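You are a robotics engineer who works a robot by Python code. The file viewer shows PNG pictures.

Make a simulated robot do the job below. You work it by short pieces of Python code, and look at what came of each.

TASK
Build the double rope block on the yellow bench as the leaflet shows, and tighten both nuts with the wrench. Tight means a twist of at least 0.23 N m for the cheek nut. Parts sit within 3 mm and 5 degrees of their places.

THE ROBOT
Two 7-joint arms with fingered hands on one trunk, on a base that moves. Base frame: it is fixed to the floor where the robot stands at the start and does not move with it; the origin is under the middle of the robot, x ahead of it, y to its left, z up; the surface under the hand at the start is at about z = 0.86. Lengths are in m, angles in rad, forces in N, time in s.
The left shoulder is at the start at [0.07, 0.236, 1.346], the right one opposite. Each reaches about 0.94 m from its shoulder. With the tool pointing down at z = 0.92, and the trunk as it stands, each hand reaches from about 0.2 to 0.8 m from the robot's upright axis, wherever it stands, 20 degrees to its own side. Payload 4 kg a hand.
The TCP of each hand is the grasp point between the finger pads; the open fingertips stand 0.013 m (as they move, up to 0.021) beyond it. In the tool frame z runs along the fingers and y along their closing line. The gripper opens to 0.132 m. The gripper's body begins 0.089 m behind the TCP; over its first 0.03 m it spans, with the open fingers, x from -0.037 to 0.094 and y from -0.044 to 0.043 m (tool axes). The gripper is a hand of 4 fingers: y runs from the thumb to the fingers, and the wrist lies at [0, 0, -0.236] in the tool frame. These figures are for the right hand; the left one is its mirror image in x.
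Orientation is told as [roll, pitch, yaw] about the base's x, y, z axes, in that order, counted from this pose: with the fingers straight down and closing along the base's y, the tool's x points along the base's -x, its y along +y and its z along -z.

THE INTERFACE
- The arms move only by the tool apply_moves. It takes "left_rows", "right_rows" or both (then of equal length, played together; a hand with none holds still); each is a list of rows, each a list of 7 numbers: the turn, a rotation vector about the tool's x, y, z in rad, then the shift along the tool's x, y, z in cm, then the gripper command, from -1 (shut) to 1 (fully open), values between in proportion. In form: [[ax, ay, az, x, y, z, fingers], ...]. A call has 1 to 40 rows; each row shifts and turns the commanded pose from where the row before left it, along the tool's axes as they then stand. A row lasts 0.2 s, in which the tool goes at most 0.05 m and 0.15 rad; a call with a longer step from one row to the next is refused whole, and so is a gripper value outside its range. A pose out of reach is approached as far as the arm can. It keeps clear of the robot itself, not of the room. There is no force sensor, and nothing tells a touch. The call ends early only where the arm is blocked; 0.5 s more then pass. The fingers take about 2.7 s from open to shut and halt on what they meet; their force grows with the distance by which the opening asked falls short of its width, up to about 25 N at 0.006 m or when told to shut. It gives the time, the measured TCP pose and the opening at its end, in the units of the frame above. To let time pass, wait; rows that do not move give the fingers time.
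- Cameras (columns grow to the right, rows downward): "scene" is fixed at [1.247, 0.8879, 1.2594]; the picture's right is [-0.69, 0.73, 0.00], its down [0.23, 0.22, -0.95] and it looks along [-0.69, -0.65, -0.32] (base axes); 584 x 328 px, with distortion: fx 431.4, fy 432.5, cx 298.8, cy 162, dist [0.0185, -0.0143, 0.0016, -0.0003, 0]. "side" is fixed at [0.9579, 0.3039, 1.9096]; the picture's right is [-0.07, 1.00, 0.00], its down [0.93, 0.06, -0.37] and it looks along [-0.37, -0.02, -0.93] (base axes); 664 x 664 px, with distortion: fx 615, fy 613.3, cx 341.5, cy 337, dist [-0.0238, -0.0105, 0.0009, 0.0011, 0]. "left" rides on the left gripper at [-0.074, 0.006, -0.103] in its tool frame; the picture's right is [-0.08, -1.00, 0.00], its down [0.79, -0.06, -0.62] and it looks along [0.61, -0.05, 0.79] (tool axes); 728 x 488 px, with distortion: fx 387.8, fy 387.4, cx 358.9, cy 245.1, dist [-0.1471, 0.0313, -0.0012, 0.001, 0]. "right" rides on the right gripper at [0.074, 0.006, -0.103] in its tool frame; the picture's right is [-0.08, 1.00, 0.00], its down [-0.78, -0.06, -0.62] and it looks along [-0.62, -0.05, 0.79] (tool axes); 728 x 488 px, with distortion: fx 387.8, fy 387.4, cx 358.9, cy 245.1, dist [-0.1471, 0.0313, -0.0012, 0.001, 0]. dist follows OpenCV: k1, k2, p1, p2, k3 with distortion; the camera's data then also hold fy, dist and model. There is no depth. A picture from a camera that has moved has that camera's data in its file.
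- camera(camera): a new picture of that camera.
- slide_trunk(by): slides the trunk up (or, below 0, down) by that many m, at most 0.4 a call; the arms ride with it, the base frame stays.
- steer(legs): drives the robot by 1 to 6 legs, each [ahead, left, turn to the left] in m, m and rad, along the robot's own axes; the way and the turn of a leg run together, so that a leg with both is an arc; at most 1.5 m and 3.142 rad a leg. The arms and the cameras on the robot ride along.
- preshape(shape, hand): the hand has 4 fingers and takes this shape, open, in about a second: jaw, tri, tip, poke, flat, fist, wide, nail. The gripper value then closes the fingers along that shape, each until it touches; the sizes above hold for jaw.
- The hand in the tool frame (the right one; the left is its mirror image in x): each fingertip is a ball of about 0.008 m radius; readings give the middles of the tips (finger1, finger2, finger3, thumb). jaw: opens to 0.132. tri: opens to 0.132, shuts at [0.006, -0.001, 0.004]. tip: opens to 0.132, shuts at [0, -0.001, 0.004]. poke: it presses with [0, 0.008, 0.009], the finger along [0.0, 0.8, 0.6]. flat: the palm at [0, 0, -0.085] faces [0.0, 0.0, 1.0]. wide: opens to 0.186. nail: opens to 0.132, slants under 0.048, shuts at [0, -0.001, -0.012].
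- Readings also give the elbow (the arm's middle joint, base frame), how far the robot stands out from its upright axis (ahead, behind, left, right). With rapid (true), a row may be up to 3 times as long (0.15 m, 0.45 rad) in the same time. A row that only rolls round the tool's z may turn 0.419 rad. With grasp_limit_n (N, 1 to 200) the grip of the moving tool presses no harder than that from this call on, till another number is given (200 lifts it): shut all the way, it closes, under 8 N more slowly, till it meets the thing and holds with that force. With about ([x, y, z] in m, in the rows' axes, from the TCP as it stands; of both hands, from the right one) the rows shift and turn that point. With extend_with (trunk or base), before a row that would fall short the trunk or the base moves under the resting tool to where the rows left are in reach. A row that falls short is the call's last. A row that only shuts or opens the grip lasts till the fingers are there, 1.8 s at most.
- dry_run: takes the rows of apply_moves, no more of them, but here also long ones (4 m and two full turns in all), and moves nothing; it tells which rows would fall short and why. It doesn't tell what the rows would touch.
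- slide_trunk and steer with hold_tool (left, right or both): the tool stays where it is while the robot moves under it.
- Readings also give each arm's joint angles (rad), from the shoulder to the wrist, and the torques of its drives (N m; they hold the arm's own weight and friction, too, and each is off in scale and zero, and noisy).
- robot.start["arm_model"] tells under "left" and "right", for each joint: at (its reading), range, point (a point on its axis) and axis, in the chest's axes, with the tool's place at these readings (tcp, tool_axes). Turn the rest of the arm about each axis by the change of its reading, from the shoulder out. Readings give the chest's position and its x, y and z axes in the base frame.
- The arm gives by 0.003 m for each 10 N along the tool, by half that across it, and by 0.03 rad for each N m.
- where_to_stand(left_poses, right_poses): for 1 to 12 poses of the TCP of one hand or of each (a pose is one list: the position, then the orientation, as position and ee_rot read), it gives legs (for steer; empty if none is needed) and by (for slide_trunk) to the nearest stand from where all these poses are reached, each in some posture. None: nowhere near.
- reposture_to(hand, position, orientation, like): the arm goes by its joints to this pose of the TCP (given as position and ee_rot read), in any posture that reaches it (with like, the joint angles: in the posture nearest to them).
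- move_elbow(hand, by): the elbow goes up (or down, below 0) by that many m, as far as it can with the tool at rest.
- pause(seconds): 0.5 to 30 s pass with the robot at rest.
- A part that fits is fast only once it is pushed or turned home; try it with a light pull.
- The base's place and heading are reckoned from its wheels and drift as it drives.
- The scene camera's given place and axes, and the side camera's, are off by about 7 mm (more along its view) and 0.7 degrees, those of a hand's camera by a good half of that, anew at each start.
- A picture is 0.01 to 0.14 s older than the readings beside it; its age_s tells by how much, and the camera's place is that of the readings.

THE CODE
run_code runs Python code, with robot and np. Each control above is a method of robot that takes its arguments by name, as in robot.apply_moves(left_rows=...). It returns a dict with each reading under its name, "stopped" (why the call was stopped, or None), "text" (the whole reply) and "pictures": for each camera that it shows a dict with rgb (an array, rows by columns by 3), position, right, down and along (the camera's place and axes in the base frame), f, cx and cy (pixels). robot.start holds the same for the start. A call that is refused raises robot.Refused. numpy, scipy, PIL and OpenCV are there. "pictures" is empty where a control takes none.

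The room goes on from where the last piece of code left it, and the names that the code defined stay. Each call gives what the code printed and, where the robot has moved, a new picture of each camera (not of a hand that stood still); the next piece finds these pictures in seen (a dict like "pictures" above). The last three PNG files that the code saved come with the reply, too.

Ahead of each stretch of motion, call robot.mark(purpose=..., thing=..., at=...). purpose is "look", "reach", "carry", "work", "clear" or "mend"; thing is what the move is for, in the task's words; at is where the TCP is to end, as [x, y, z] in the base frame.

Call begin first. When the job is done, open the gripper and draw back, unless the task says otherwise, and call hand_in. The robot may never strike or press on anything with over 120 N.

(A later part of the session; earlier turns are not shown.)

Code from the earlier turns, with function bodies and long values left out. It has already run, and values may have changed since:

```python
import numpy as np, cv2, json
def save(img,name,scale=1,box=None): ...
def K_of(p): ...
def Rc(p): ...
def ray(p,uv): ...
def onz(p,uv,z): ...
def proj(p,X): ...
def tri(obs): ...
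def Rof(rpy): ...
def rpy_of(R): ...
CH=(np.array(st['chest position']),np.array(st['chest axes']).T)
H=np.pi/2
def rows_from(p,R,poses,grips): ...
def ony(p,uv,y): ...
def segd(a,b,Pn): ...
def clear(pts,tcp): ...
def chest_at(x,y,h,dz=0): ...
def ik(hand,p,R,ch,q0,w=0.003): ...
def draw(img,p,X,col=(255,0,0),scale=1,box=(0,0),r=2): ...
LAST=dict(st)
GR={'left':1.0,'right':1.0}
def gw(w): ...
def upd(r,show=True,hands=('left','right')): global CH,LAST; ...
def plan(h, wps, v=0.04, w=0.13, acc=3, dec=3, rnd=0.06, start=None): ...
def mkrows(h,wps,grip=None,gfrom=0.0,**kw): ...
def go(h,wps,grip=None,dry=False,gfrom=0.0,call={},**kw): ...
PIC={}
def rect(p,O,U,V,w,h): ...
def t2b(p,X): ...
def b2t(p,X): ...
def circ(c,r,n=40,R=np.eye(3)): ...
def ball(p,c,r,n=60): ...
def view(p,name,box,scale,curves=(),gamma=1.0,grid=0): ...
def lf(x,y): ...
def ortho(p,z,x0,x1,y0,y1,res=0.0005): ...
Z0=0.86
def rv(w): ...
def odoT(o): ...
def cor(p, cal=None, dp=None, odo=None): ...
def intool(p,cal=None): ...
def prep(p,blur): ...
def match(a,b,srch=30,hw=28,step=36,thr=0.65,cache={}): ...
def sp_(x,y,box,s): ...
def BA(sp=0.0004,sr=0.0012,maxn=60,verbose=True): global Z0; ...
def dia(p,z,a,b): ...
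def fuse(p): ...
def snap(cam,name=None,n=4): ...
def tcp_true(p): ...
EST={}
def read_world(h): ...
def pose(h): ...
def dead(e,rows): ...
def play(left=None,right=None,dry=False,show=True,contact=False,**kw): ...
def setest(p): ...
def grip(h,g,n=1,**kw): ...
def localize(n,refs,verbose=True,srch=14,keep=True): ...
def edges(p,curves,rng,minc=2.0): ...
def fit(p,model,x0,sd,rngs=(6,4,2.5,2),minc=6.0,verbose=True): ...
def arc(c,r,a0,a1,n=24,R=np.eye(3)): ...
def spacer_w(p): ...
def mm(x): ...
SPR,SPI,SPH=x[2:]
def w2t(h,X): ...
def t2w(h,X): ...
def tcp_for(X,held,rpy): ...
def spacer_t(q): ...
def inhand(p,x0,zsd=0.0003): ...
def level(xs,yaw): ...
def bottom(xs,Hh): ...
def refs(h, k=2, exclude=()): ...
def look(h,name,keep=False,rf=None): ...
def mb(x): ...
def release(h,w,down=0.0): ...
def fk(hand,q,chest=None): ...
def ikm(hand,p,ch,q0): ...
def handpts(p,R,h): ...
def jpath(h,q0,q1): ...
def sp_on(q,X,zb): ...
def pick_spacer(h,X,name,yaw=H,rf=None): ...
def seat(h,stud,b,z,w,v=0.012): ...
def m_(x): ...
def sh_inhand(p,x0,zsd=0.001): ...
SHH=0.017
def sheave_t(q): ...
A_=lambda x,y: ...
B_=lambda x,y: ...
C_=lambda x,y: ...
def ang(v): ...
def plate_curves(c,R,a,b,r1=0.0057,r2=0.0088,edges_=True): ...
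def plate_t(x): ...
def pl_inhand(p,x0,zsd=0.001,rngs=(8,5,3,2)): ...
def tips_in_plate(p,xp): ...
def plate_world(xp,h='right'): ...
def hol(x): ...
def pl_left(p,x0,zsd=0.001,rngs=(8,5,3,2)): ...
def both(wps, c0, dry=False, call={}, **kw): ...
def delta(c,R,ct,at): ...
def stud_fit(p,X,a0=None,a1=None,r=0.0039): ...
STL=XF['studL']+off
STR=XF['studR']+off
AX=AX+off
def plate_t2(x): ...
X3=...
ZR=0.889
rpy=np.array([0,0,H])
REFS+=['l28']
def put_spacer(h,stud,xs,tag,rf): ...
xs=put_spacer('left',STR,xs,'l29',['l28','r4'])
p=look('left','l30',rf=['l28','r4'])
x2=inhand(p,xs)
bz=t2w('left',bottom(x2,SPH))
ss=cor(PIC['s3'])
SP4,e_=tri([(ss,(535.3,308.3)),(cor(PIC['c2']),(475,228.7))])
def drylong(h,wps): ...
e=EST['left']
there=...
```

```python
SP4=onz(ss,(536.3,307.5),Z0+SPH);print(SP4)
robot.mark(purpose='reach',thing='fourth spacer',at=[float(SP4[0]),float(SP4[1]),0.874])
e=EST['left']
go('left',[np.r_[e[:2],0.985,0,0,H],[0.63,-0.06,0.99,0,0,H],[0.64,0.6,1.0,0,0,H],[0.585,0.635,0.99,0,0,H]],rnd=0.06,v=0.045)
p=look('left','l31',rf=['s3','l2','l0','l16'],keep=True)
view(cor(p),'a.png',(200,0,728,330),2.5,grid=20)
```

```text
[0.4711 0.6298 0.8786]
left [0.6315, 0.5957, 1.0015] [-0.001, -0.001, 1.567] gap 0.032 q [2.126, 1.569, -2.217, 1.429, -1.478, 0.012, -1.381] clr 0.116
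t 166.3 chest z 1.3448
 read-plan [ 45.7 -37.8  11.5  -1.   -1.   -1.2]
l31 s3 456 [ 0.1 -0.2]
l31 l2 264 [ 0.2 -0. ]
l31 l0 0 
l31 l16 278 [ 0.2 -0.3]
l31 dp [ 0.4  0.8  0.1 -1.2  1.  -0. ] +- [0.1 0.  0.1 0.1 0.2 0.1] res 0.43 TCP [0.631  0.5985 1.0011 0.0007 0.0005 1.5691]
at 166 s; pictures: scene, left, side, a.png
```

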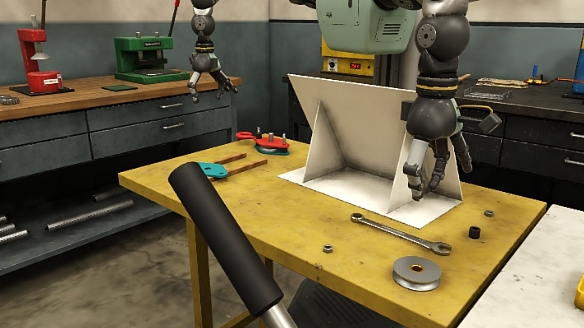

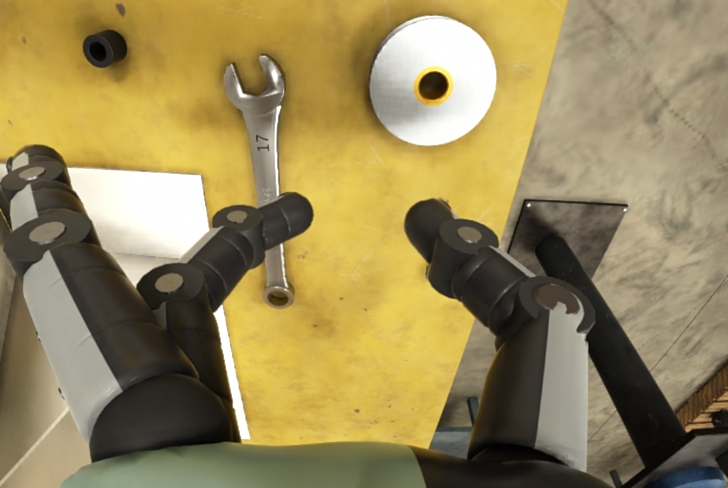

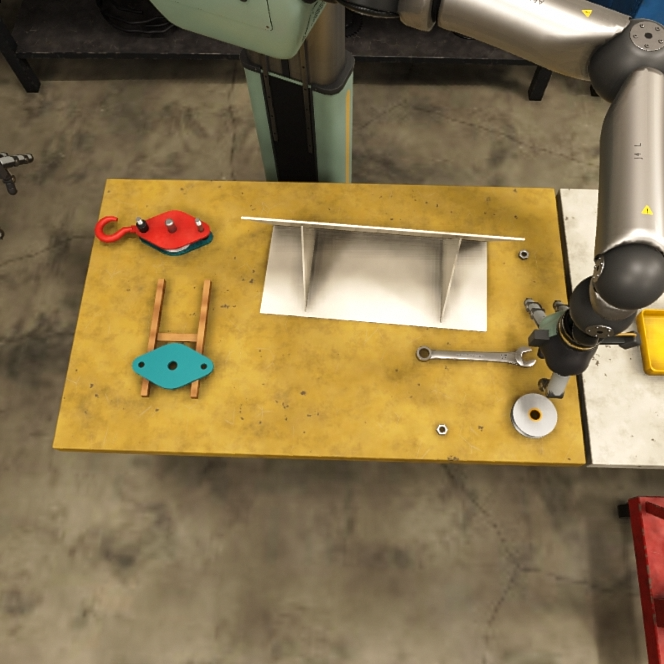

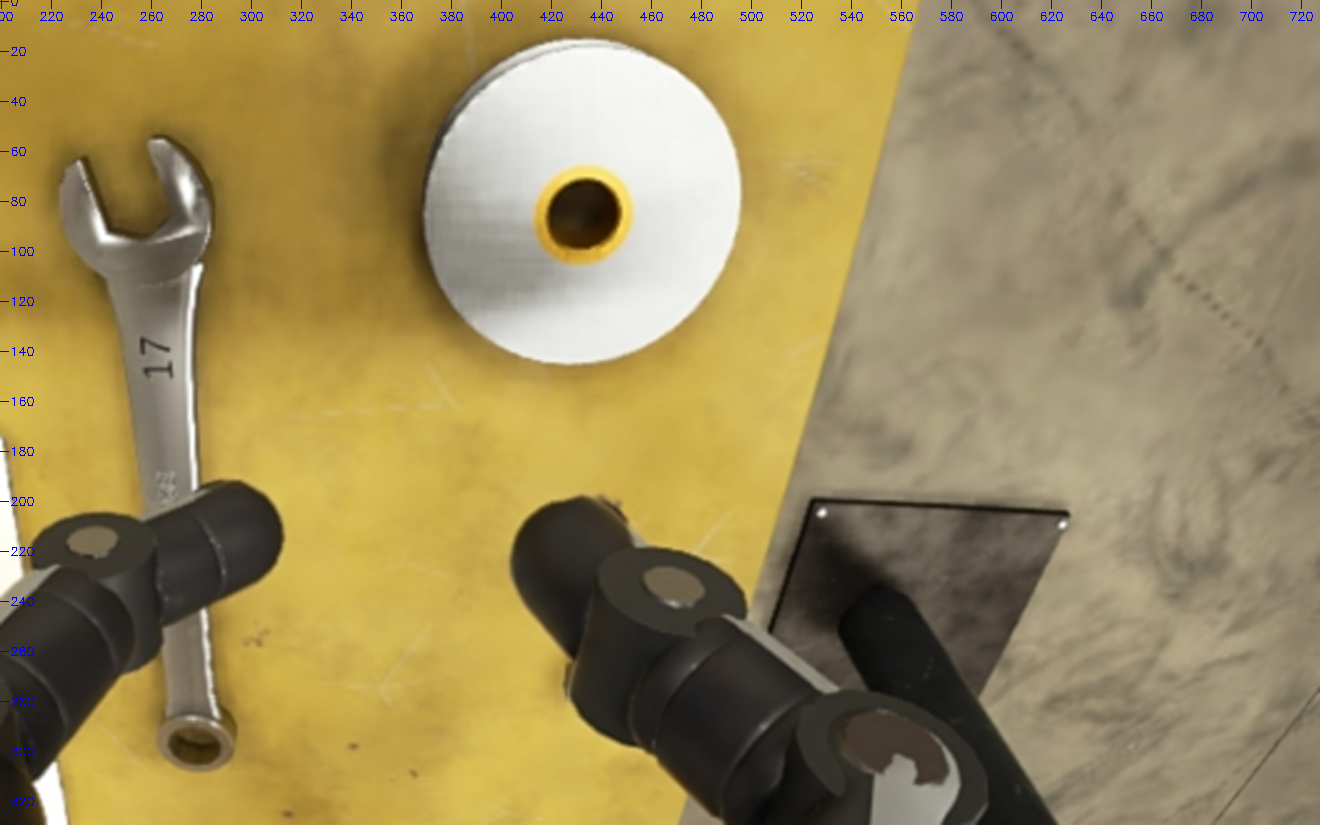

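```python
print(LAST['text'][:700]);print(LAST['left_elbow'])
wp=[[0.585,0.635,0.985,0,0,H],np.r_[SP4[:2]+[0.0004,0.002],0.96,0,0,H],np.r_[SP4[:2]+[0.0004,0],0.903,0,0,H]]
go('left',wp,dry=True,v=0.03)
qc=np.array(LAST['left_joint angles'])
for t in([0.63,0.6,1.0],[0.55,0.635,0.98],[0.471,0.63,0.96],[0.471,0.63,0.874],[0.353,0.615,0.865]):
    q_,e_,pts,pp=ik('left',np.array(t),Rof([0,0,H]),CH,np.array([1.6,1.6,-2.1,1.7,-1.0,0,-1.3]));print(t,q_.round(2),round(e_,4),pts[3].round(2),round(clear(pts,pp),3))
```

```text
t: 166.3
left_position: [0.6315, 0.5957, 1.0015]
left_ee_rot: [-0.001, -0.001, 1.567]
left_finger_gap: 0.032
left_shape: tip
left_fingertips: [[-0.0226, 0.1021, -0.0124], [-0.0001, 0.0252, 0.005], [0.0232, 0.1035, -0.0135], [0.0001, -0.0256, 0.0045]]
left_joint angles: [2.126, 1.569, -2.217, 1.429, -1.478, 0.012, -1.381]
left_joint torques: [7.74, -9.72, 9.26, 0.27, -0.01, -0.12, -0.05]
left_elbow: [0.3491, 0.6168, 1.3415]
left hand out of reach, approached as far as the arm can: row 25 (row 25: joint 3, 5 at its end (1 is at the shoulder); short by 0.028 m and 0.0 rad)
right_position: [0.3983, -0.3317, 1.0]
right_ee_rot: [0.0, 0.003, 1.574]
right_finger_gap: 0.0727
right_shape: tip
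right_fi
[0.3491, 0.6168, 1.3415]
11 left hand would fall short: row 1, 2, 3, 4, 5, 6, 7 (row 1: joint 3, 5 at its end (1 is at the shoulder); short by 0.007 m and 0.0 rad; another posture of the arm reaches the last pose; with extend_with the robot looks for a place from which the rows are in reach)
left fingertips at the last pose, as now bent (base frame): [[0.37, 0.65, 0.915], [0.446, 0.627, 0.898], [0.368, 0.604, 0.915], [0.497, 0.627, 0.899]]
[0.63, 0.6, 1.0] [ 2.41  1.55 -2.54  1.4  -1.45  0.04 -1.39] 0.0014 [0.35 0.61 1.35] 0.12
[0.55, 0.635, 0.98] [ 1.66  1.8  -1.8   1.59 -1.43 -0.02 -1.45] 0.0 [0.27 0.64 1.33] 0.073
[0.471, 0.63, 0.96] [ 1.53  2.01 -1.78  1.83 -1.33 -0.05 -1.42] 0.0 [0.2  0.65 1.34] 0.043
[0.471, 0.63, 0.874] [ 1.52  1.9  -2.07  1.73 -1.03 -0.06 -1.43] 0.0 [0.23 0.65 1.34] 0.033
[0.353, 0.615, 0.865] [ 1.4   2.17 -2.13  1.99 -0.88 -0.17 -1.51] 0.0 [0.14 0.64 1.36] 0.026
at 166 s; pictures: scene, side
```

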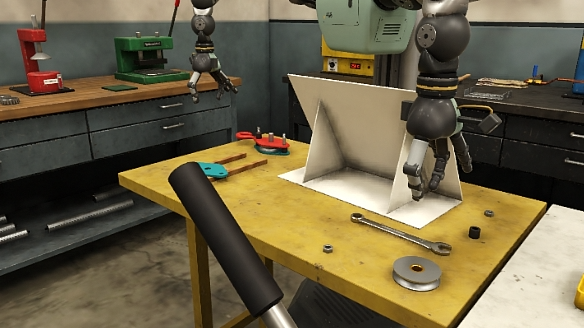

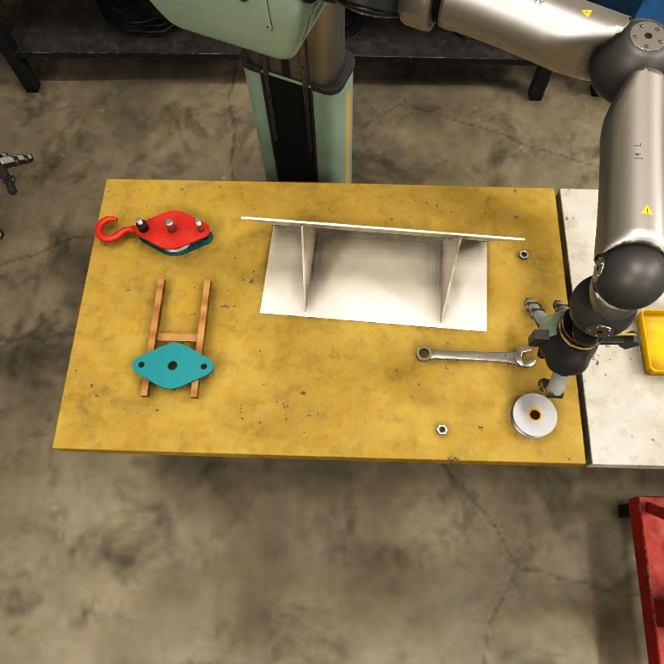

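```python
_upd=upd
def upd(r,show=True,hands=('left','right')):
    if 'out of reach' in r['text'] and not r.get('stopped'):
        r['stopped']=[l for l in r['text'].split('\n') if 'out of reach' in l][0]
    return _upd(r,show,hands)
wp=[[0.615,0.625,0.95,0,0,H],np.r_[SP4[:2]+[0.0004,0.002],0.94,0,0,H],np.r_[SP4[:2]+[0.0004,0],0.903,0,0,H]]
r=go('left',wp,dry=True,v=0.03,rnd=0.04)
if 'every row is in reach' in r['text']:
    go('left',wp,v=0.03,rnd=0.04)
    p=look('left','l32',rf=['l31','l0','s3'],keep=True);q=cor(p);X4=sp_on(q,SP4,Z0)
    view(q,'a.png',(250,110,490,270),4,spacer_w(q)(np.r_[X4,0,0]),gamma=0.6,grid=20)
```

```text
11 every row is in reach
left fingertips at the last pose, as now bent (base frame): [[0.369, 0.65, 0.914], [0.446, 0.626, 0.898], [0.368, 0.604, 0.915], [0.497, 0.626, 0.899]]
left [0.4716, 0.6273, 0.9031] [-0.001, -0.001, 1.567] gap 0.032 q [1.529, 1.957, -1.965, 1.792, -1.143, -0.077, -1.426] clr 0.03
t 168.9 chest z 1.3442
 read-plan [-0.8 -1.4  0.1 -1.  -1.  -1.2]
l32 l31 70 [-1.4  0.9]
l32 l0 19 [-0.5  0.5]
l32 s3 167 [-1.3  0.7]
l32 dp [-0.3  0.5 -0.6 -1.3  2.  -0.7] +- [0.1 0.1 0.1 0.3 0.2 0.2] res 0.42 TCP [0.4704 0.6289 0.9028 0.0012 0.0009 1.569 ]
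fit [0.471  0.6301] +- [0.0001 0.0001] n 106 res px 0.72
at 169 s; pictures: scene, left, side, a.png
```

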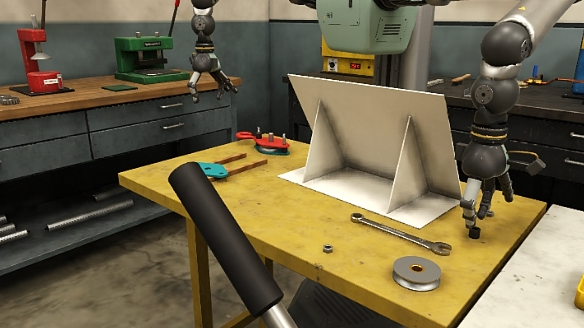

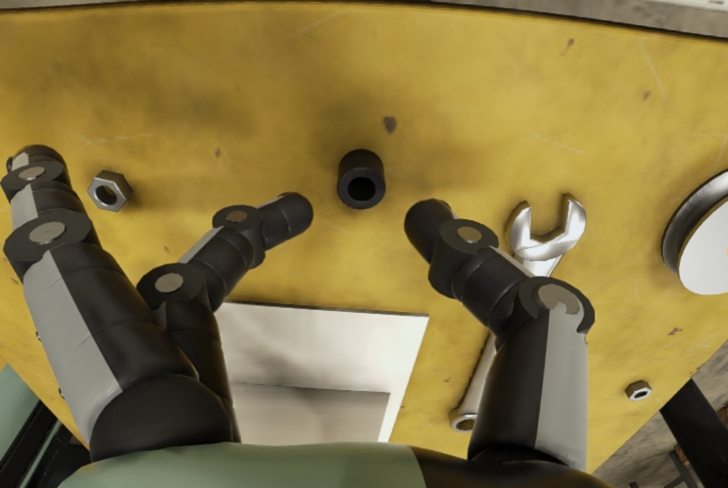

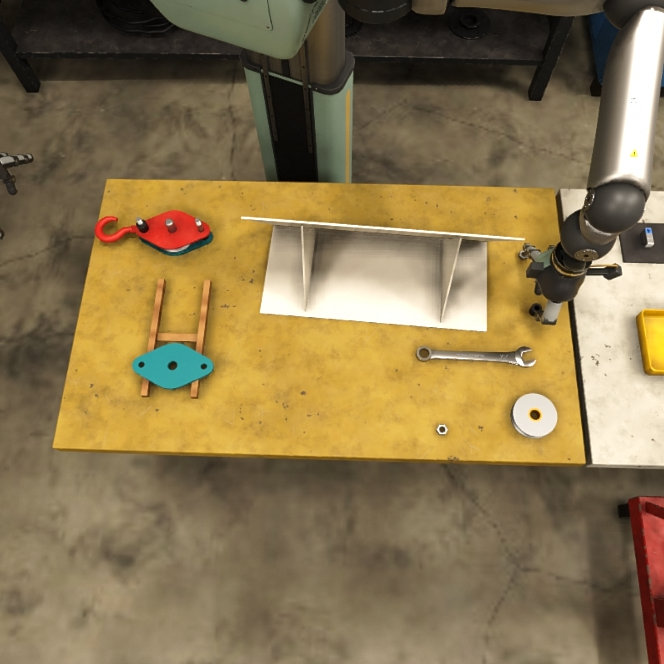

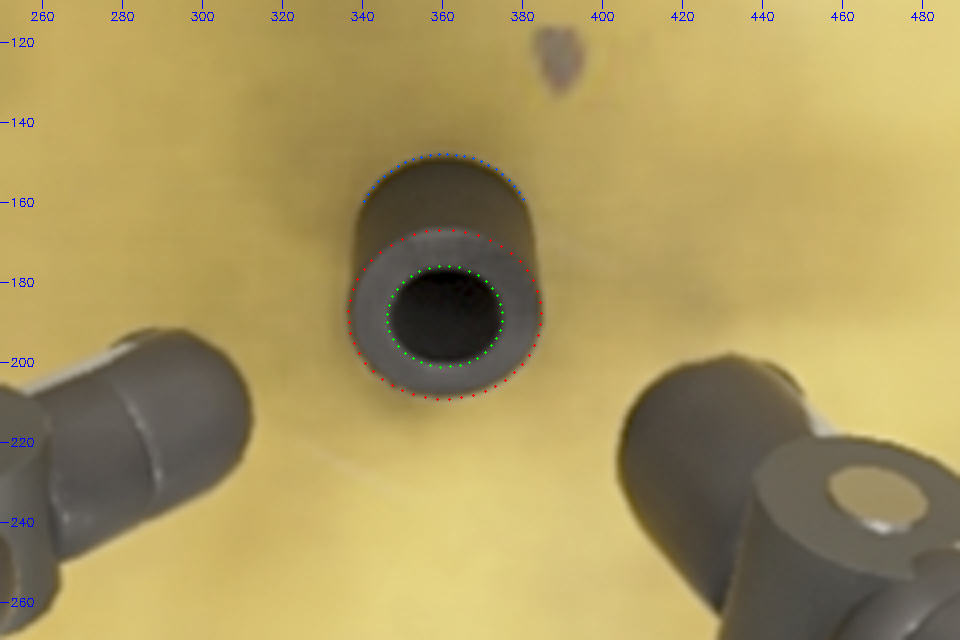

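```python
xs=pick_spacer('left',X4,'l33',rf=['l32','l31'])
e=EST['left'];rpy=np.array([0,0,H])
robot.mark(purpose='carry',thing='fourth spacer',at=[float(STL[0]),float(STL[1]),0.904])
if LAST['left_finger_gap']>0.012:
    go('left',[e+[0,0,0.012,0,0,0]],v=0.006,acc=1,dec=0,call=dict(show=False));p=snap('left');xs=inhand(p,xs)
    tg=tcp_for(STL+[0,0,0.024],bottom(xs,SPH),rpy)
    wp=[np.r_[e[:2],0.935,rpy],[0.64,0.635,0.94,0,0,H],[0.63,-0.014,0.985,0,0,H],np.r_[tg[:2],0.985,rpy],tg]
    r=go('left',wp,v=0.04,rnd=0.06,dry=True)
    if 'every row is in reach' in r['text']:
        go('left',wp,v=0.04,rnd=0.06)
        p=look('left','l34',rf=['l6','r1']);q=cor(p);xs=inhand(p,xs);print('bottom',t2w('left',bottom(xs,SPH)),STL)
        view(q,'a.png',(300,100,440,350),4,[t2w('left',c) for c in spacer_t(intool(p))(xs)]+[circ(STL,0.004),circ(STR,0.004)],gamma=0.7,grid=20)
```

```text
left [0.4729, 0.6276, 0.8764] [-0.001, -0.001, 1.567] gap 0.0151 q [1.511, 1.909, -2.054, 1.749, -1.033, -0.073, -1.426] clr 0.029
t 171.5 chest z 1.3442
 read-plan [ 0.4 -0.8  1.3 -0.6 -0.6  0.1]
l33 l32 142 [-2.5  2.4]
l33 l31 76 [-3.3  3.1]
l33 dp [-0.1  0.8 -1.8 -0.2  1.1 -1.8] +- [0.1 0.1 0.1 0.3 0.3 0.2] res 0.56 TCP [ 0.472   0.629   0.8745 -0.0004  0.0004  1.5683]
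fit [0.4719 0.6304] +- [0.0001 0.0001] n 108 res px 0.72
fit [-0.0008  0.0001 -0.0029  0.0101  0.0118] +- [0.0002 0.     0.0003 0.0063 0.0052] n 107 res px 0.34
fit [-0.0009  0.0005 -0.0027  0.0286  0.0153] +- [0.0002 0.     0.0003 0.0062 0.0054] n 105 res px 0.34
31 every row is in reach
left fingertips at the last pose, as now bent (base frame): [[0.266, 0.011, 0.964], [0.34, -0.012, 0.956], [0.268, -0.035, 0.963], [0.373, -0.012, 0.958]]
left [0.3552, -0.0115, 0.961] [0.001, -0.002, 1.575] gap 0.0132 q [1.679, 0.077, -1.925, 2.155, -1.223, -0.099, 0.81] clr 0.091
t 179.8 chest z 1.3492
 read-plan [ 1.6 -0.6 -4.   1.  -2.   6.8]
l34 l6 214 [0.1 0.5]
l34 r1 33 [0.5 0.4]
l34 dp [ 0.3  0.3 -0.4 -0.3 -0.1 -0.4] +- [0.1 0.1 0.1 0.4 0.2 0.1] res 0.42 TCP [ 0.3559 -0.011   0.961   0.0007 -0.0016  1.5765]
fit [-0.0012 -0.0003 -0.0025  0.0092  0.032 ] +- [0.0002 0.     0.0003 0.0059 0.0048] n 99 res px 0.29
bottom [ 0.3564 -0.0103  0.9453] [ 0.3544 -0.0095  0.9254]
at 180 s; pictures: scene, left, side, a.png
```

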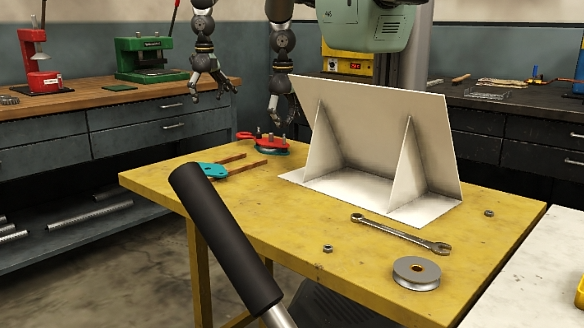

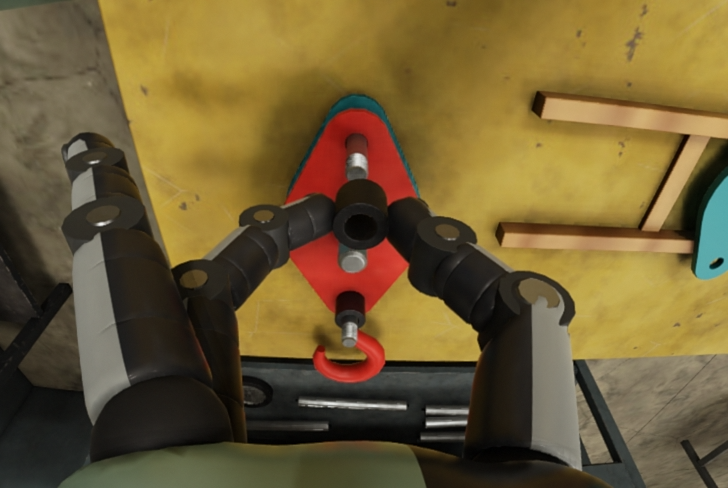

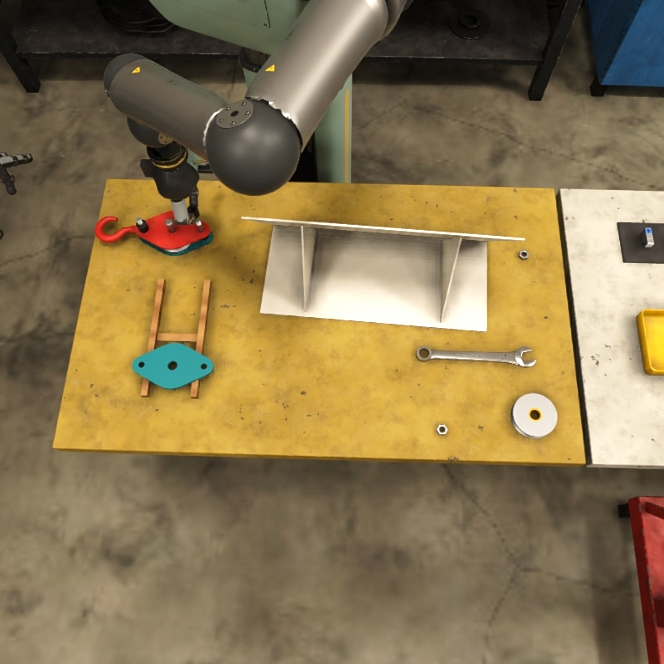

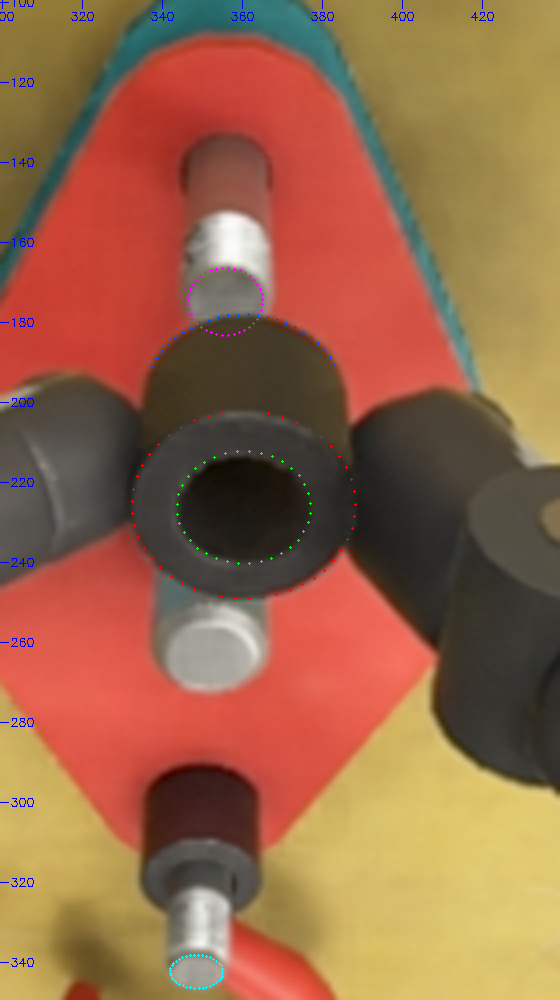

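```python
REFS+=['l34']
x0_=xs.copy();xs=put_spacer('left',STL,xs,'l35',['l34','l6'])
b=t2w('left',bottom(xs,SPH))
if b[2]<STL[2]-0.008 and abs(xs[2]-x0_[2])<0.0012 and np.abs(xs[3:]).max()<0.1:
    seat('left',STL,bottom(xs,SPH),ZR,0.032,v=0.01)
    p=look('left','l36',rf=['l34','l6']);x2=inhand(p,xs);bz=t2w('left',bottom(x2,SPH));print(bz,((x2-xs)*1000).round(1))
```

```text
l35a l34 264 [-0.9 -0.2]
l35a l6 199 [-0.9 -0.2]
l35a dp [-0.3 -0.2 -0.4 -1.1  1.3 -0.5] +- [0.  0.1 0.1 0.2 0.1 0.1] res 0.44 TCP [ 0.3546 -0.011   0.9448  0.0006 -0.0014  1.5775]
fit [-0.0011 -0.0004 -0.0023  0.0068  0.0341] +- [0.0002 0.     0.0003 0.0062 0.005 ] n 102 res px 0.36
off [ 0.6 -1.   3.5]
left [0.3548, -0.0115, 0.9292] [-0.001, -0.002, 1.575] gap 0.0132 q [1.642, 0.059, -1.986, 2.121, -1.182, -0.152, 0.785] clr 0.09
t 182.4 chest z 1.3416
 read-plan [ 1.4 -0.4 -0.1 -1.6 -0.6  0.2]
l35b l34 229 [-1. -0.]
l35b l6 164 [-1. -0.]
l35b dp [-0.7 -0.1 -0.5 -1.4  0.5  0.1] +- [0.1 0.1 0.1 0.3 0.1 0.1] res 0.53 TCP [ 0.3548 -0.0106  0.9289  0.0004 -0.0013  1.5771]
fit [-0.001  -0.0003 -0.0022  0.0086  0.0333] +- [0.0002 0.     0.0002 0.0059 0.0052] n 103 res px 0.34
off [  0.9  -0.7 -12.5] shift in hand [ 0.   0.   0.1  1.8 -0.8]
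left [0.3536, -0.0102, 0.9062] [-0.001, -0.002, 1.575] gap 0.0132 q [1.597, 0.051, -2.025, 2.086, -1.161, -0.197, 0.756] clr 0.089
t 183.7 chest z 1.3416
 read-plan [ 0.1  0.9  0.9 -1.4 -0.7  0.5]
l36 l34 187 [-0.2 -0.7]
l36 l6 135 [-0.3 -0.7]
l36 dp [-0.3 -0.4  0.4  0.3  0.7 -0.5] +- [0.1 0.1 0.1 0.3 0.1 0.2] res 0.7 TCP [ 0.3541 -0.0102  0.9067 -0.0001 -0.0026  1.5776]
fit [-0.0004 -0.0005 -0.0024  0.001   0.0165] +- [0.0002 0.0001 0.0003 0.0068 0.0052] n 85 res px 0.35
[ 0.3546 -0.01    0.8908] [  0.6  -0.2  -0.1  -7.6 -16.8]
at 184 s; pictures: scene, left, side, a.png
```

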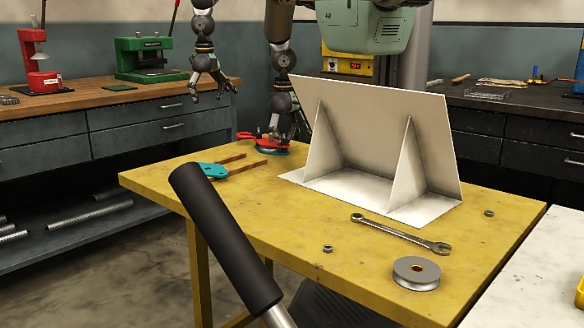

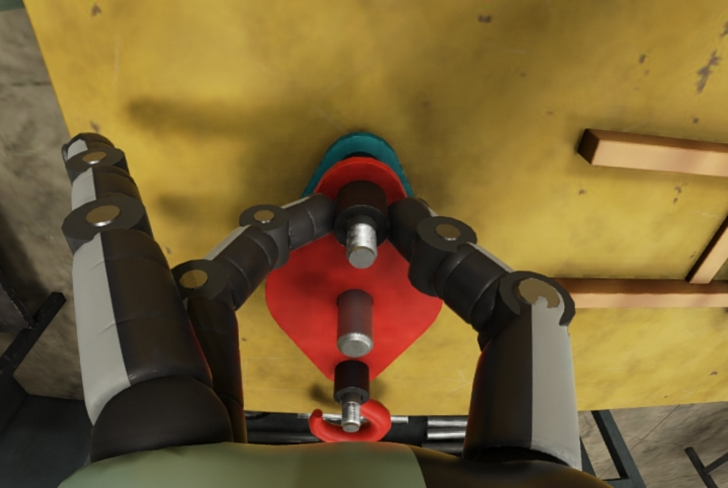

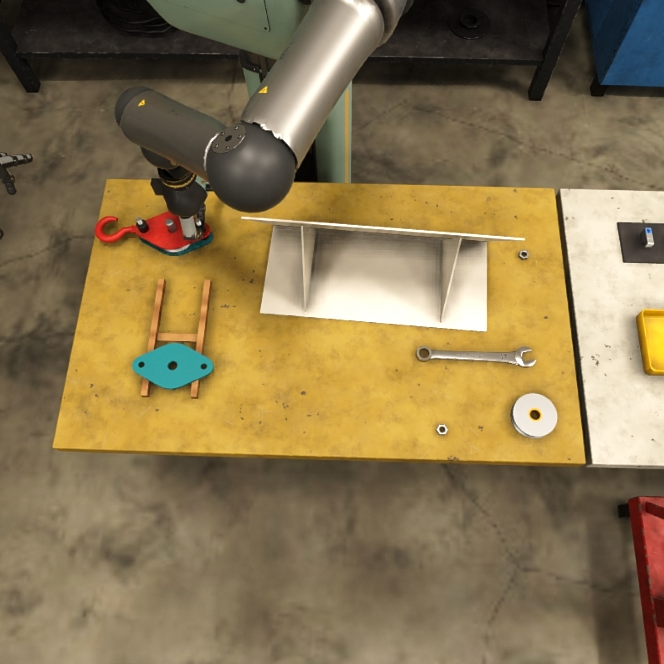

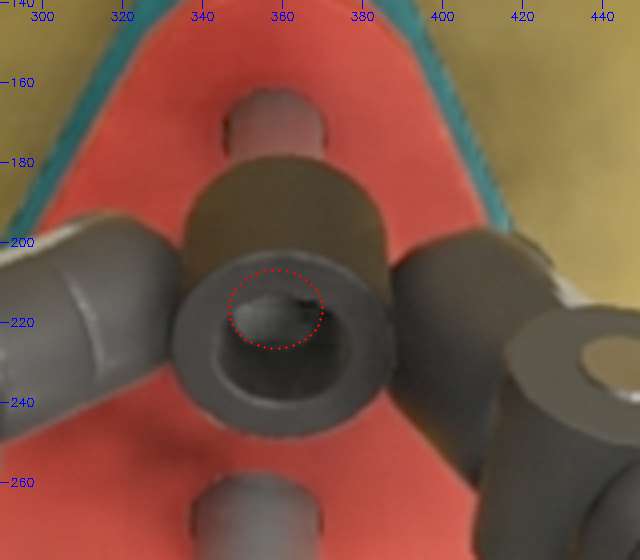

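```python
robot.mark(purpose='clear',thing='fourth spacer',at=[0.354,-0.01,0.975])
release('left',0.036,0.0014);print(LAST['left_finger_gap'])
p=look('left','l37',rf=['l34','l6']);q=cor(p)
def m_(x):
    c=x[:3];return[arc(c,SPR-0.0002,0.1,np.pi-0.1,30),arc(c-[0,0,SPH],SPR-0.0002,0.5,np.pi-0.5,24)]
x=fit(q,m_,[STL[0],STL[1],ZR+SPH],[.001,.0003,.002],rngs=(4,3,2));print('spacer top',x)
SH2=onz(cor(PIC['l31']),(433,85),Z0+SHH);print(SH2,onz(ss,(535,414.2),Z0+SHH))
e=EST['left'];go('left',[np.r_[e[:2],0.975,0,0,H]],v=0.035)
robot.mark(purpose='reach',thing='second sheave',at=[float(SH2[0]),float(SH2[1]),0.874])
r=upd(robot.preshape(shape='jaw',hand='left'),show=False);GR['left']=1.0
wp=[[0.62,-0.012,0.98,0,0,H],np.r_[SH2[:2],0.95,0,0,H],np.r_[SH2[:2],0.91,0,0,H]]
r=go('left',wp,grip=gw(0.1),rnd=0.08,v=0.045,dry=True)
if 'every row is in reach' in r['text']:
    go('left',wp,grip=gw(0.1),rnd=0.08,v=0.045)
    p=look('left','l38',rf=['l31','s3','l2']);q=cor(p)
    xs=sh_inhand(p,np.r_[w2t('left',SH2),0,0],0.0002);SH2=t2w('left',xs[:3]);print(SH2)
    q=intool(p);view(q,'a.png',(200,60,520,290),3,sheave_t(q)(xs),gamma=0.8,grid=20)
```

```text
0.038
l37 l34 186 [-1.4 -0.9]
l37 l6 139 [-1.2 -0.9]
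l37 dp [-0.9 -1.3 -0.7 -1.1 -0.   0.2] +- [0.1 0.1 0.1 0.3 0.1 0.2] res 0.6 TCP [ 0.3533 -0.0098  0.905   0.0002 -0.0019  1.5774]
fit [ 0.3545 -0.0114  0.9035] +- [0.0001 0.0006 0.0011] n 48 res px 0.34
spacer top [ 0.3545 -0.0114  0.9035]
[0.674  0.6187 0.8774] [0.6737 0.6189 0.8774]
left [0.3521, -0.0106, 0.9736] [-0.001, -0.002, 1.564] gap 0.0381 q [1.723, 0.079, -1.902, 2.187, -1.223, -0.059, 0.833] clr 0.091
t 187.0 chest z 1.3443
 read-plan [-0.4 -0.  -1.4 -1.  -2.  -4.2]
24 every row is in reach
left fingertips at the last pose, as now bent (base frame): [[0.602, 0.64, 0.906], [0.604, 0.617, 0.905], [0.604, 0.594, 0.904], [0.748, 0.617, 0.906]]
left [0.6777, 0.6168, 0.9116] [-0.001, 0.0, 1.566] gap 0.0999 q [1.716, 1.342, -2.215, 1.124, -1.121, 0.239, -1.415] clr 0.117
t 194.0 chest z 1.3389
 read-plan [ 2.9 -0.3  1.6 -1.   0.  -2.2]
l38 l31 152 [0.7 1.3]
l38 s3 186 [0.7 1.1]
l38 l2 157 [0.6 1.3]
l38 dp [ 0.5  0.8 -0.6 -0.6  0.1  0.8] +- [0.1 0.1 0.1 0.2 0.3 0.2] res 0.43 TCP [0.6766 0.6187 0.9107 0.0005 0.0011 1.5688]
fit [ 0.0008  0.0027  0.0335 -0.0003 -0.0006] +- [0.0001 0.     0.0001 0.0038 0.0037] n 127 res px 0.03
[0.674  0.6178 0.8773]
at 194 s; pictures: scene, left, side, a.png
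```

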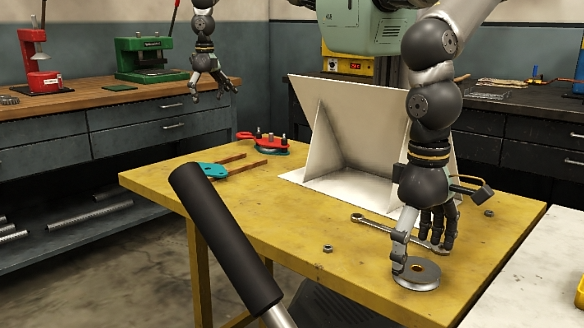

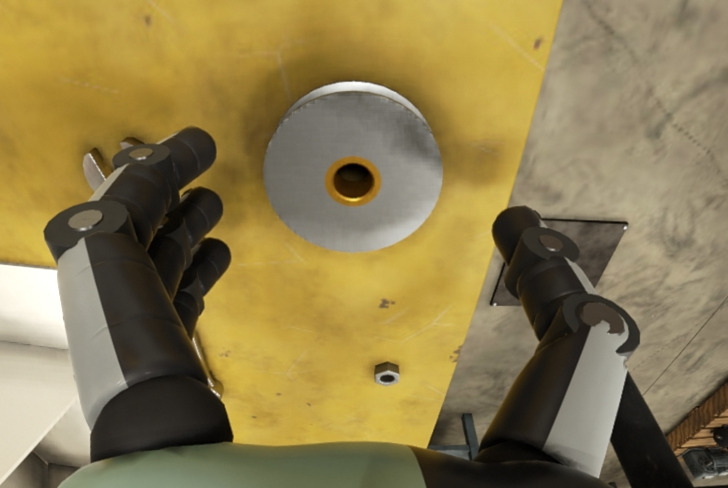

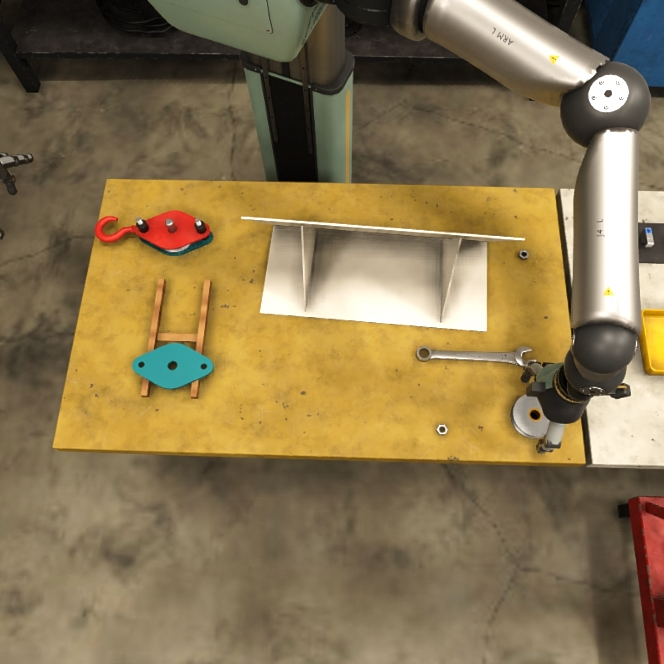

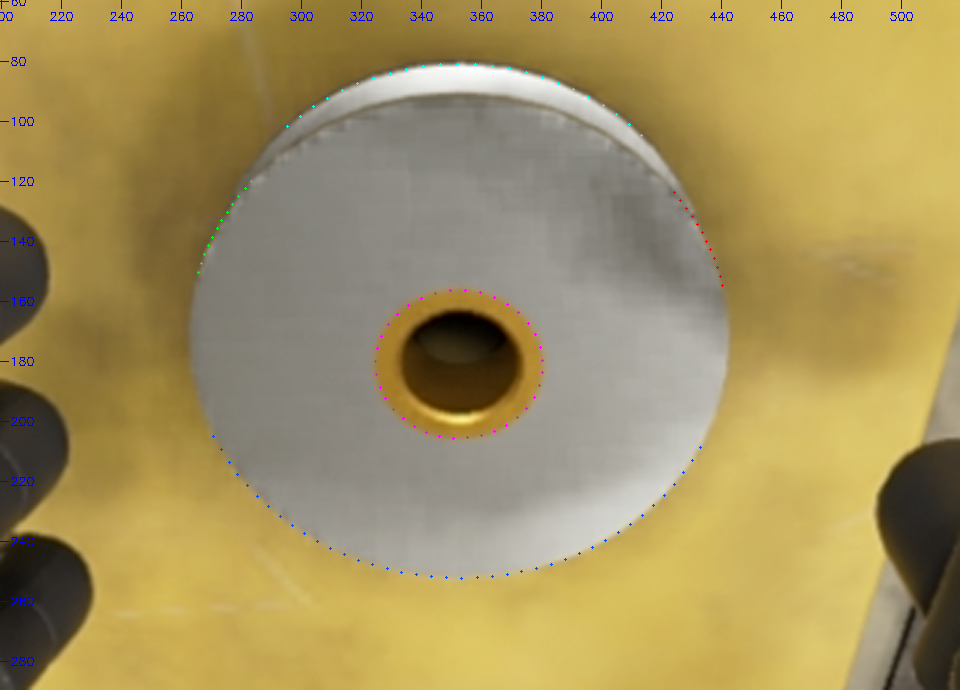

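```python
go('left',[np.r_[SH2[:2],Z0+0.0141,0,0,H]],grip=gw(0.092),v=0.014,acc=1,dec=2,call=dict(show=False))
grip('left',-1,grasp_limit_n=12);upd(robot.pause(seconds=0.5),show=False)
p=look('left','l39',rf=['l38','l31']);print(p['tips'])
xs=sh_inhand(p,np.r_[w2t('left',SH2),0,0],0.0005)
robot.mark(purpose='carry',thing='second sheave',at=[float(AX[0]),float(AX[1]),0.903])
e=EST['left'];go('left',[e+[0,0,0.012,0,0,0]],v=0.006,acc=1,dec=0,call=dict(show=False));p=snap('left');x2=sh_inhand(p,xs)
if abs(x2[2]-xs[2])<0.0015 and np.abs(x2[3:]).max()<0.03:
    xs=x2;rpy=np.array([0,0,H]);tg=tcp_for(AX+[0,0,0.02],bottom(xs,SHH),rpy)
    wp=[np.r_[e[:2],0.945,rpy],[0.62,-0.055,0.98,0,0,H],np.r_[tg[:2],0.977,rpy],tg]
    r=go('left',wp,v=0.038,rnd=0.07,dry=True)
    if 'every row is in reach' in r['text']:
        go('left',wp,v=0.038,rnd=0.07)
        p=look('left','l40',rf=['l34','l6','l28']);xs=sh_inhand(p,xs);print('off',((t2w('left',bottom(xs,SHH))-AX)*1000).round(1))
        print(stud_fit(p,STL)[:2]-STL[:2])
        view(cor(p),'a.png',(300,0,440,110),6,[circ(STL,0.004)],gamma=0.8,grid=20)
```

```text
left [0.6753, 0.6164, 0.875] [-0.001, 0.0, 1.564] gap 0.0655 q [1.6, 1.3, -2.241, 1.093, -0.984, 0.286, -1.363] clr 0.098
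t 197.4 chest z 1.3441
 read-plan [ 0.4  0.1  0.3 -0.6  0.  -2.5]
l39 l38 113 [0.2 0.2]
l39 l31 65 [0.2 0.2]
l39 dp [-0.   0.4 -0.1 -0.8 -0.9  0.3] +- [0.1 0.1 0.1 0.4 0.5 0.4] res 0.49 TCP [0.6742 0.6185 0.8742 0.0032 0.001  1.5688]
[[-0.0235  0.0358  0.0047]
 [ 0.0007  0.0428  0.0043]
 [ 0.0227  0.0358  0.0056]
 [ 0.0005 -0.0435  0.0027]]
fit [ 0.0006  0.0012 -0.0033  0.0053 -0.0013] +- [0.0001 0.     0.0001 0.0026 0.0027] n 127 res px 0.07
fit [ 0.0005  0.0012 -0.0033  0.0058  0.0002] +- [0.0001 0.     0.0001 0.0027 0.0028] n 128 res px 0.31
29 every row is in reach
left fingertips at the last pose, as now bent (base frame): [[0.323, -0.044, 0.942], [0.316, -0.067, 0.942], [0.323, -0.09, 0.941], [0.402, -0.067, 0.944]]
left [0.3583, -0.0678, 0.9462] [-0.002, -0.001, 1.576] gap 0.0631 q [1.656, -0.051, -1.937, 1.953, -1.197, -0.059, 0.745] clr 0.146
t 205.7 chest z 1.3481
 read-plan [ 1.5 -2.1 -3.9 -2.  -1.   7.8]
l40 l34 123 [-1.9  0.4]
l40 l6 86 [-2.2  0.6]
l40 l28 58 [-2.2  0.6]
l40 dp [-0.8 -0.  -0.6 -0.   1.6 -0.3] +- [0.1 0.1 0.1 0.4 0.3 0.2] res 0.32 TCP [ 0.3591 -0.0662  0.9458  0.0004 -0.0015  1.5777]
fit [ 0.0006  0.0009 -0.0033  0.0032 -0.0025] +- [0.0001 0.     0.0001 0.0029 0.003 ] n 126 res px 0.33
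off [ 1.5 -1.4 15.7]
fit [ 0.3551 -0.0095  0.0043] +- [0.0001 0.0001 0.    ] n 30 res px 0.35
[0.0007 0.    ]
at 206 s; pictures: scene, left, side, a.png
```

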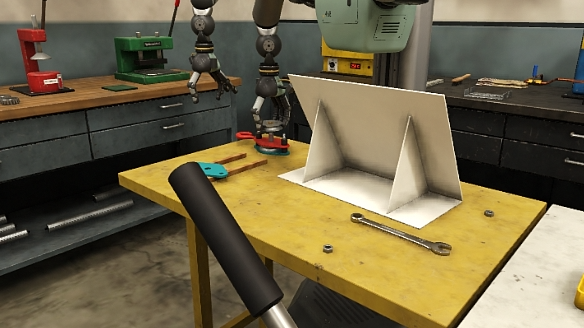

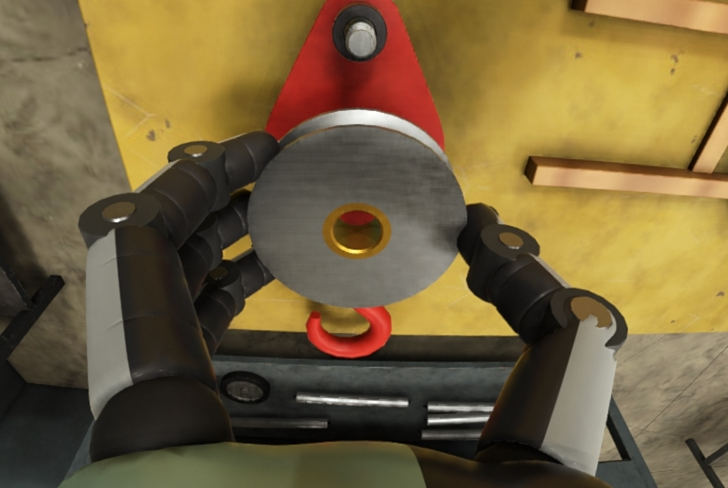

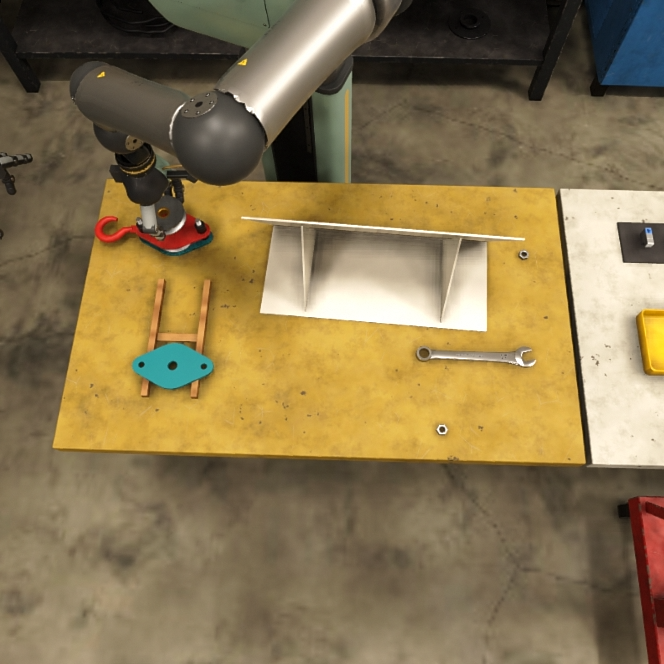

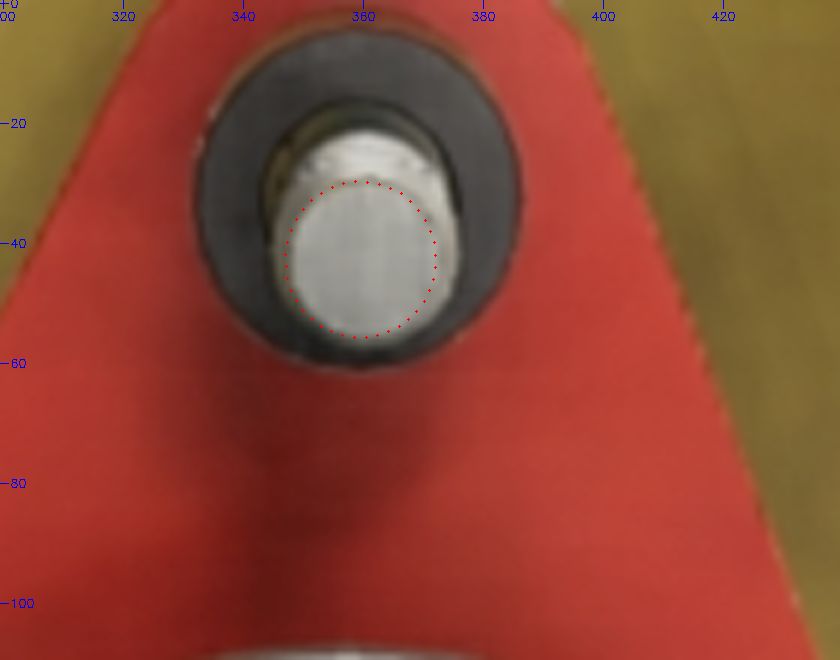

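```python
AX=AX+[0.0002,0,0];STL=STL+[0.0002,0,0]
rf=['l34','l6','l28']
e=EST['left'];d=t2w('left',bottom(xs,SHH))-AX
go('left',[e+np.r_[-0.7*d[:2],0.003-d[2],0,0,0]],v=0.007,acc=1,dec=1,call=dict(show=False))
p=look('left','l41',rf=rf);xs=sh_inhand(p,xs);d=t2w('left',bottom(xs,SHH))-AX;print('off',(d*1000).round(1))
if np.linalg.norm(d[:2])<0.002:
    e=EST['left'];t1=e+np.r_[-0.6*d[:2],-0.001,0,0,0]
    go('left',[t1,np.r_[t1[:2],e[2]-d[2]-0.01,t1[3:]]],v=0.003,acc=1,dec=0,rnd=0.0005)
    p=look('left','l42',rf=rf);x2=sh_inhand(p,xs);d=t2w('left',bottom(x2,SHH))-AX;print('off',(d*1000).round(1),((x2-xs)*1000).round(1))
    if d[2]<-0.007 and np.abs(x2[3:]).max()<0.02:
        xs=x2;seat('left',AX,bottom(xs,SHH),ZR,0.09,v=0.008)
        p=look('left','l43',rf=rf);x2=sh_inhand(p,xs);bz=t2w('left',bottom(x2,SHH));print(bz,((x2-xs)*1000).round(1))
```

```text
l41 l34 121 [-0.7 -0.3]
l41 l6 88 [-0.8 -0.2]
l41 l28 57 [-1.  -0.2]
l41 dp [ 0.2 -0.2 -0.  -0.8  2.6 -0.8] +- [0.1 0.1 0.1 0.4 0.2 0.2] res 0.38 TCP [ 0.3577 -0.0651  0.9335  0.0016 -0.0013  1.5778]
fit [ 0.0006  0.001  -0.0033  0.0033 -0.0018] +- [0.0001 0.     0.0001 0.003  0.0031] n 126 res px 0.37
off [-0.1 -0.3  3.4]
left [0.3586, -0.0664, 0.9203] [-0.001, -0.001, 1.576] gap 0.063 q [1.607, -0.059, -1.981, 1.916, -1.169, -0.105, 0.716] clr 0.134
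t 207.8 chest z 1.3481
 read-plan [ 1.8 -0.6  0.2 -2.6  0.3  0.9]
l42 l34 126 [-1.1 -0.1]
l42 l6 90 [-1.2 -0.1]
l42 l28 53 [-1.5 -0.1]
l42 dp [-0.5 -0.4 -0.2  0.1  1.2 -1.1] +- [0.1 0.1 0.1 0.4 0.2 0.2] res 0.34 TCP [ 0.359  -0.0654  0.9203  0.0009 -0.0014  1.5776]
fit [ 0.0006  0.0011 -0.0034  0.0057 -0.0018] +- [0.0001 0.     0.0001 0.0029 0.0031] n 122 res px 0.36
off [ 1.1 -0.5 -9.7] [-0.1  0.1 -0.1  2.4  0. ]
left [0.3575, -0.0662, 0.9029] [-0.001, -0.001, 1.576] gap 0.063 q [1.576, -0.068, -2.009, 1.888, -1.152, -0.133, 0.696] clr 0.122
t 209.0 chest z 1.3481
 read-plan [ 0.  -0.3 -0.  -1.9  0.4  1.1]
l43 l34 115 [-0.1 -0. ]
l43 l6 82 [-0.1  0.1]
l43 l28 57 [-0.8  0.2]
l43 dp [ 0.7 -0.4 -0.3  0.5  1.7 -1.1] +- [0.1 0.1 0.1 0.4 0.2 0.2] res 0.4 TCP [ 0.3584 -0.0654  0.9035  0.0009 -0.0007  1.5776]
fit [ 0.0006  0.0009 -0.0034  0.0054 -0.0004] +- [0.0001 0.     0.0001 0.0028 0.0031] n 115 res px 0.3
[ 0.3575 -0.066   0.89  ] [-0.  -0.1 -0.1 -0.3  1.4]
at 209 s; pictures: scene, left, side
```

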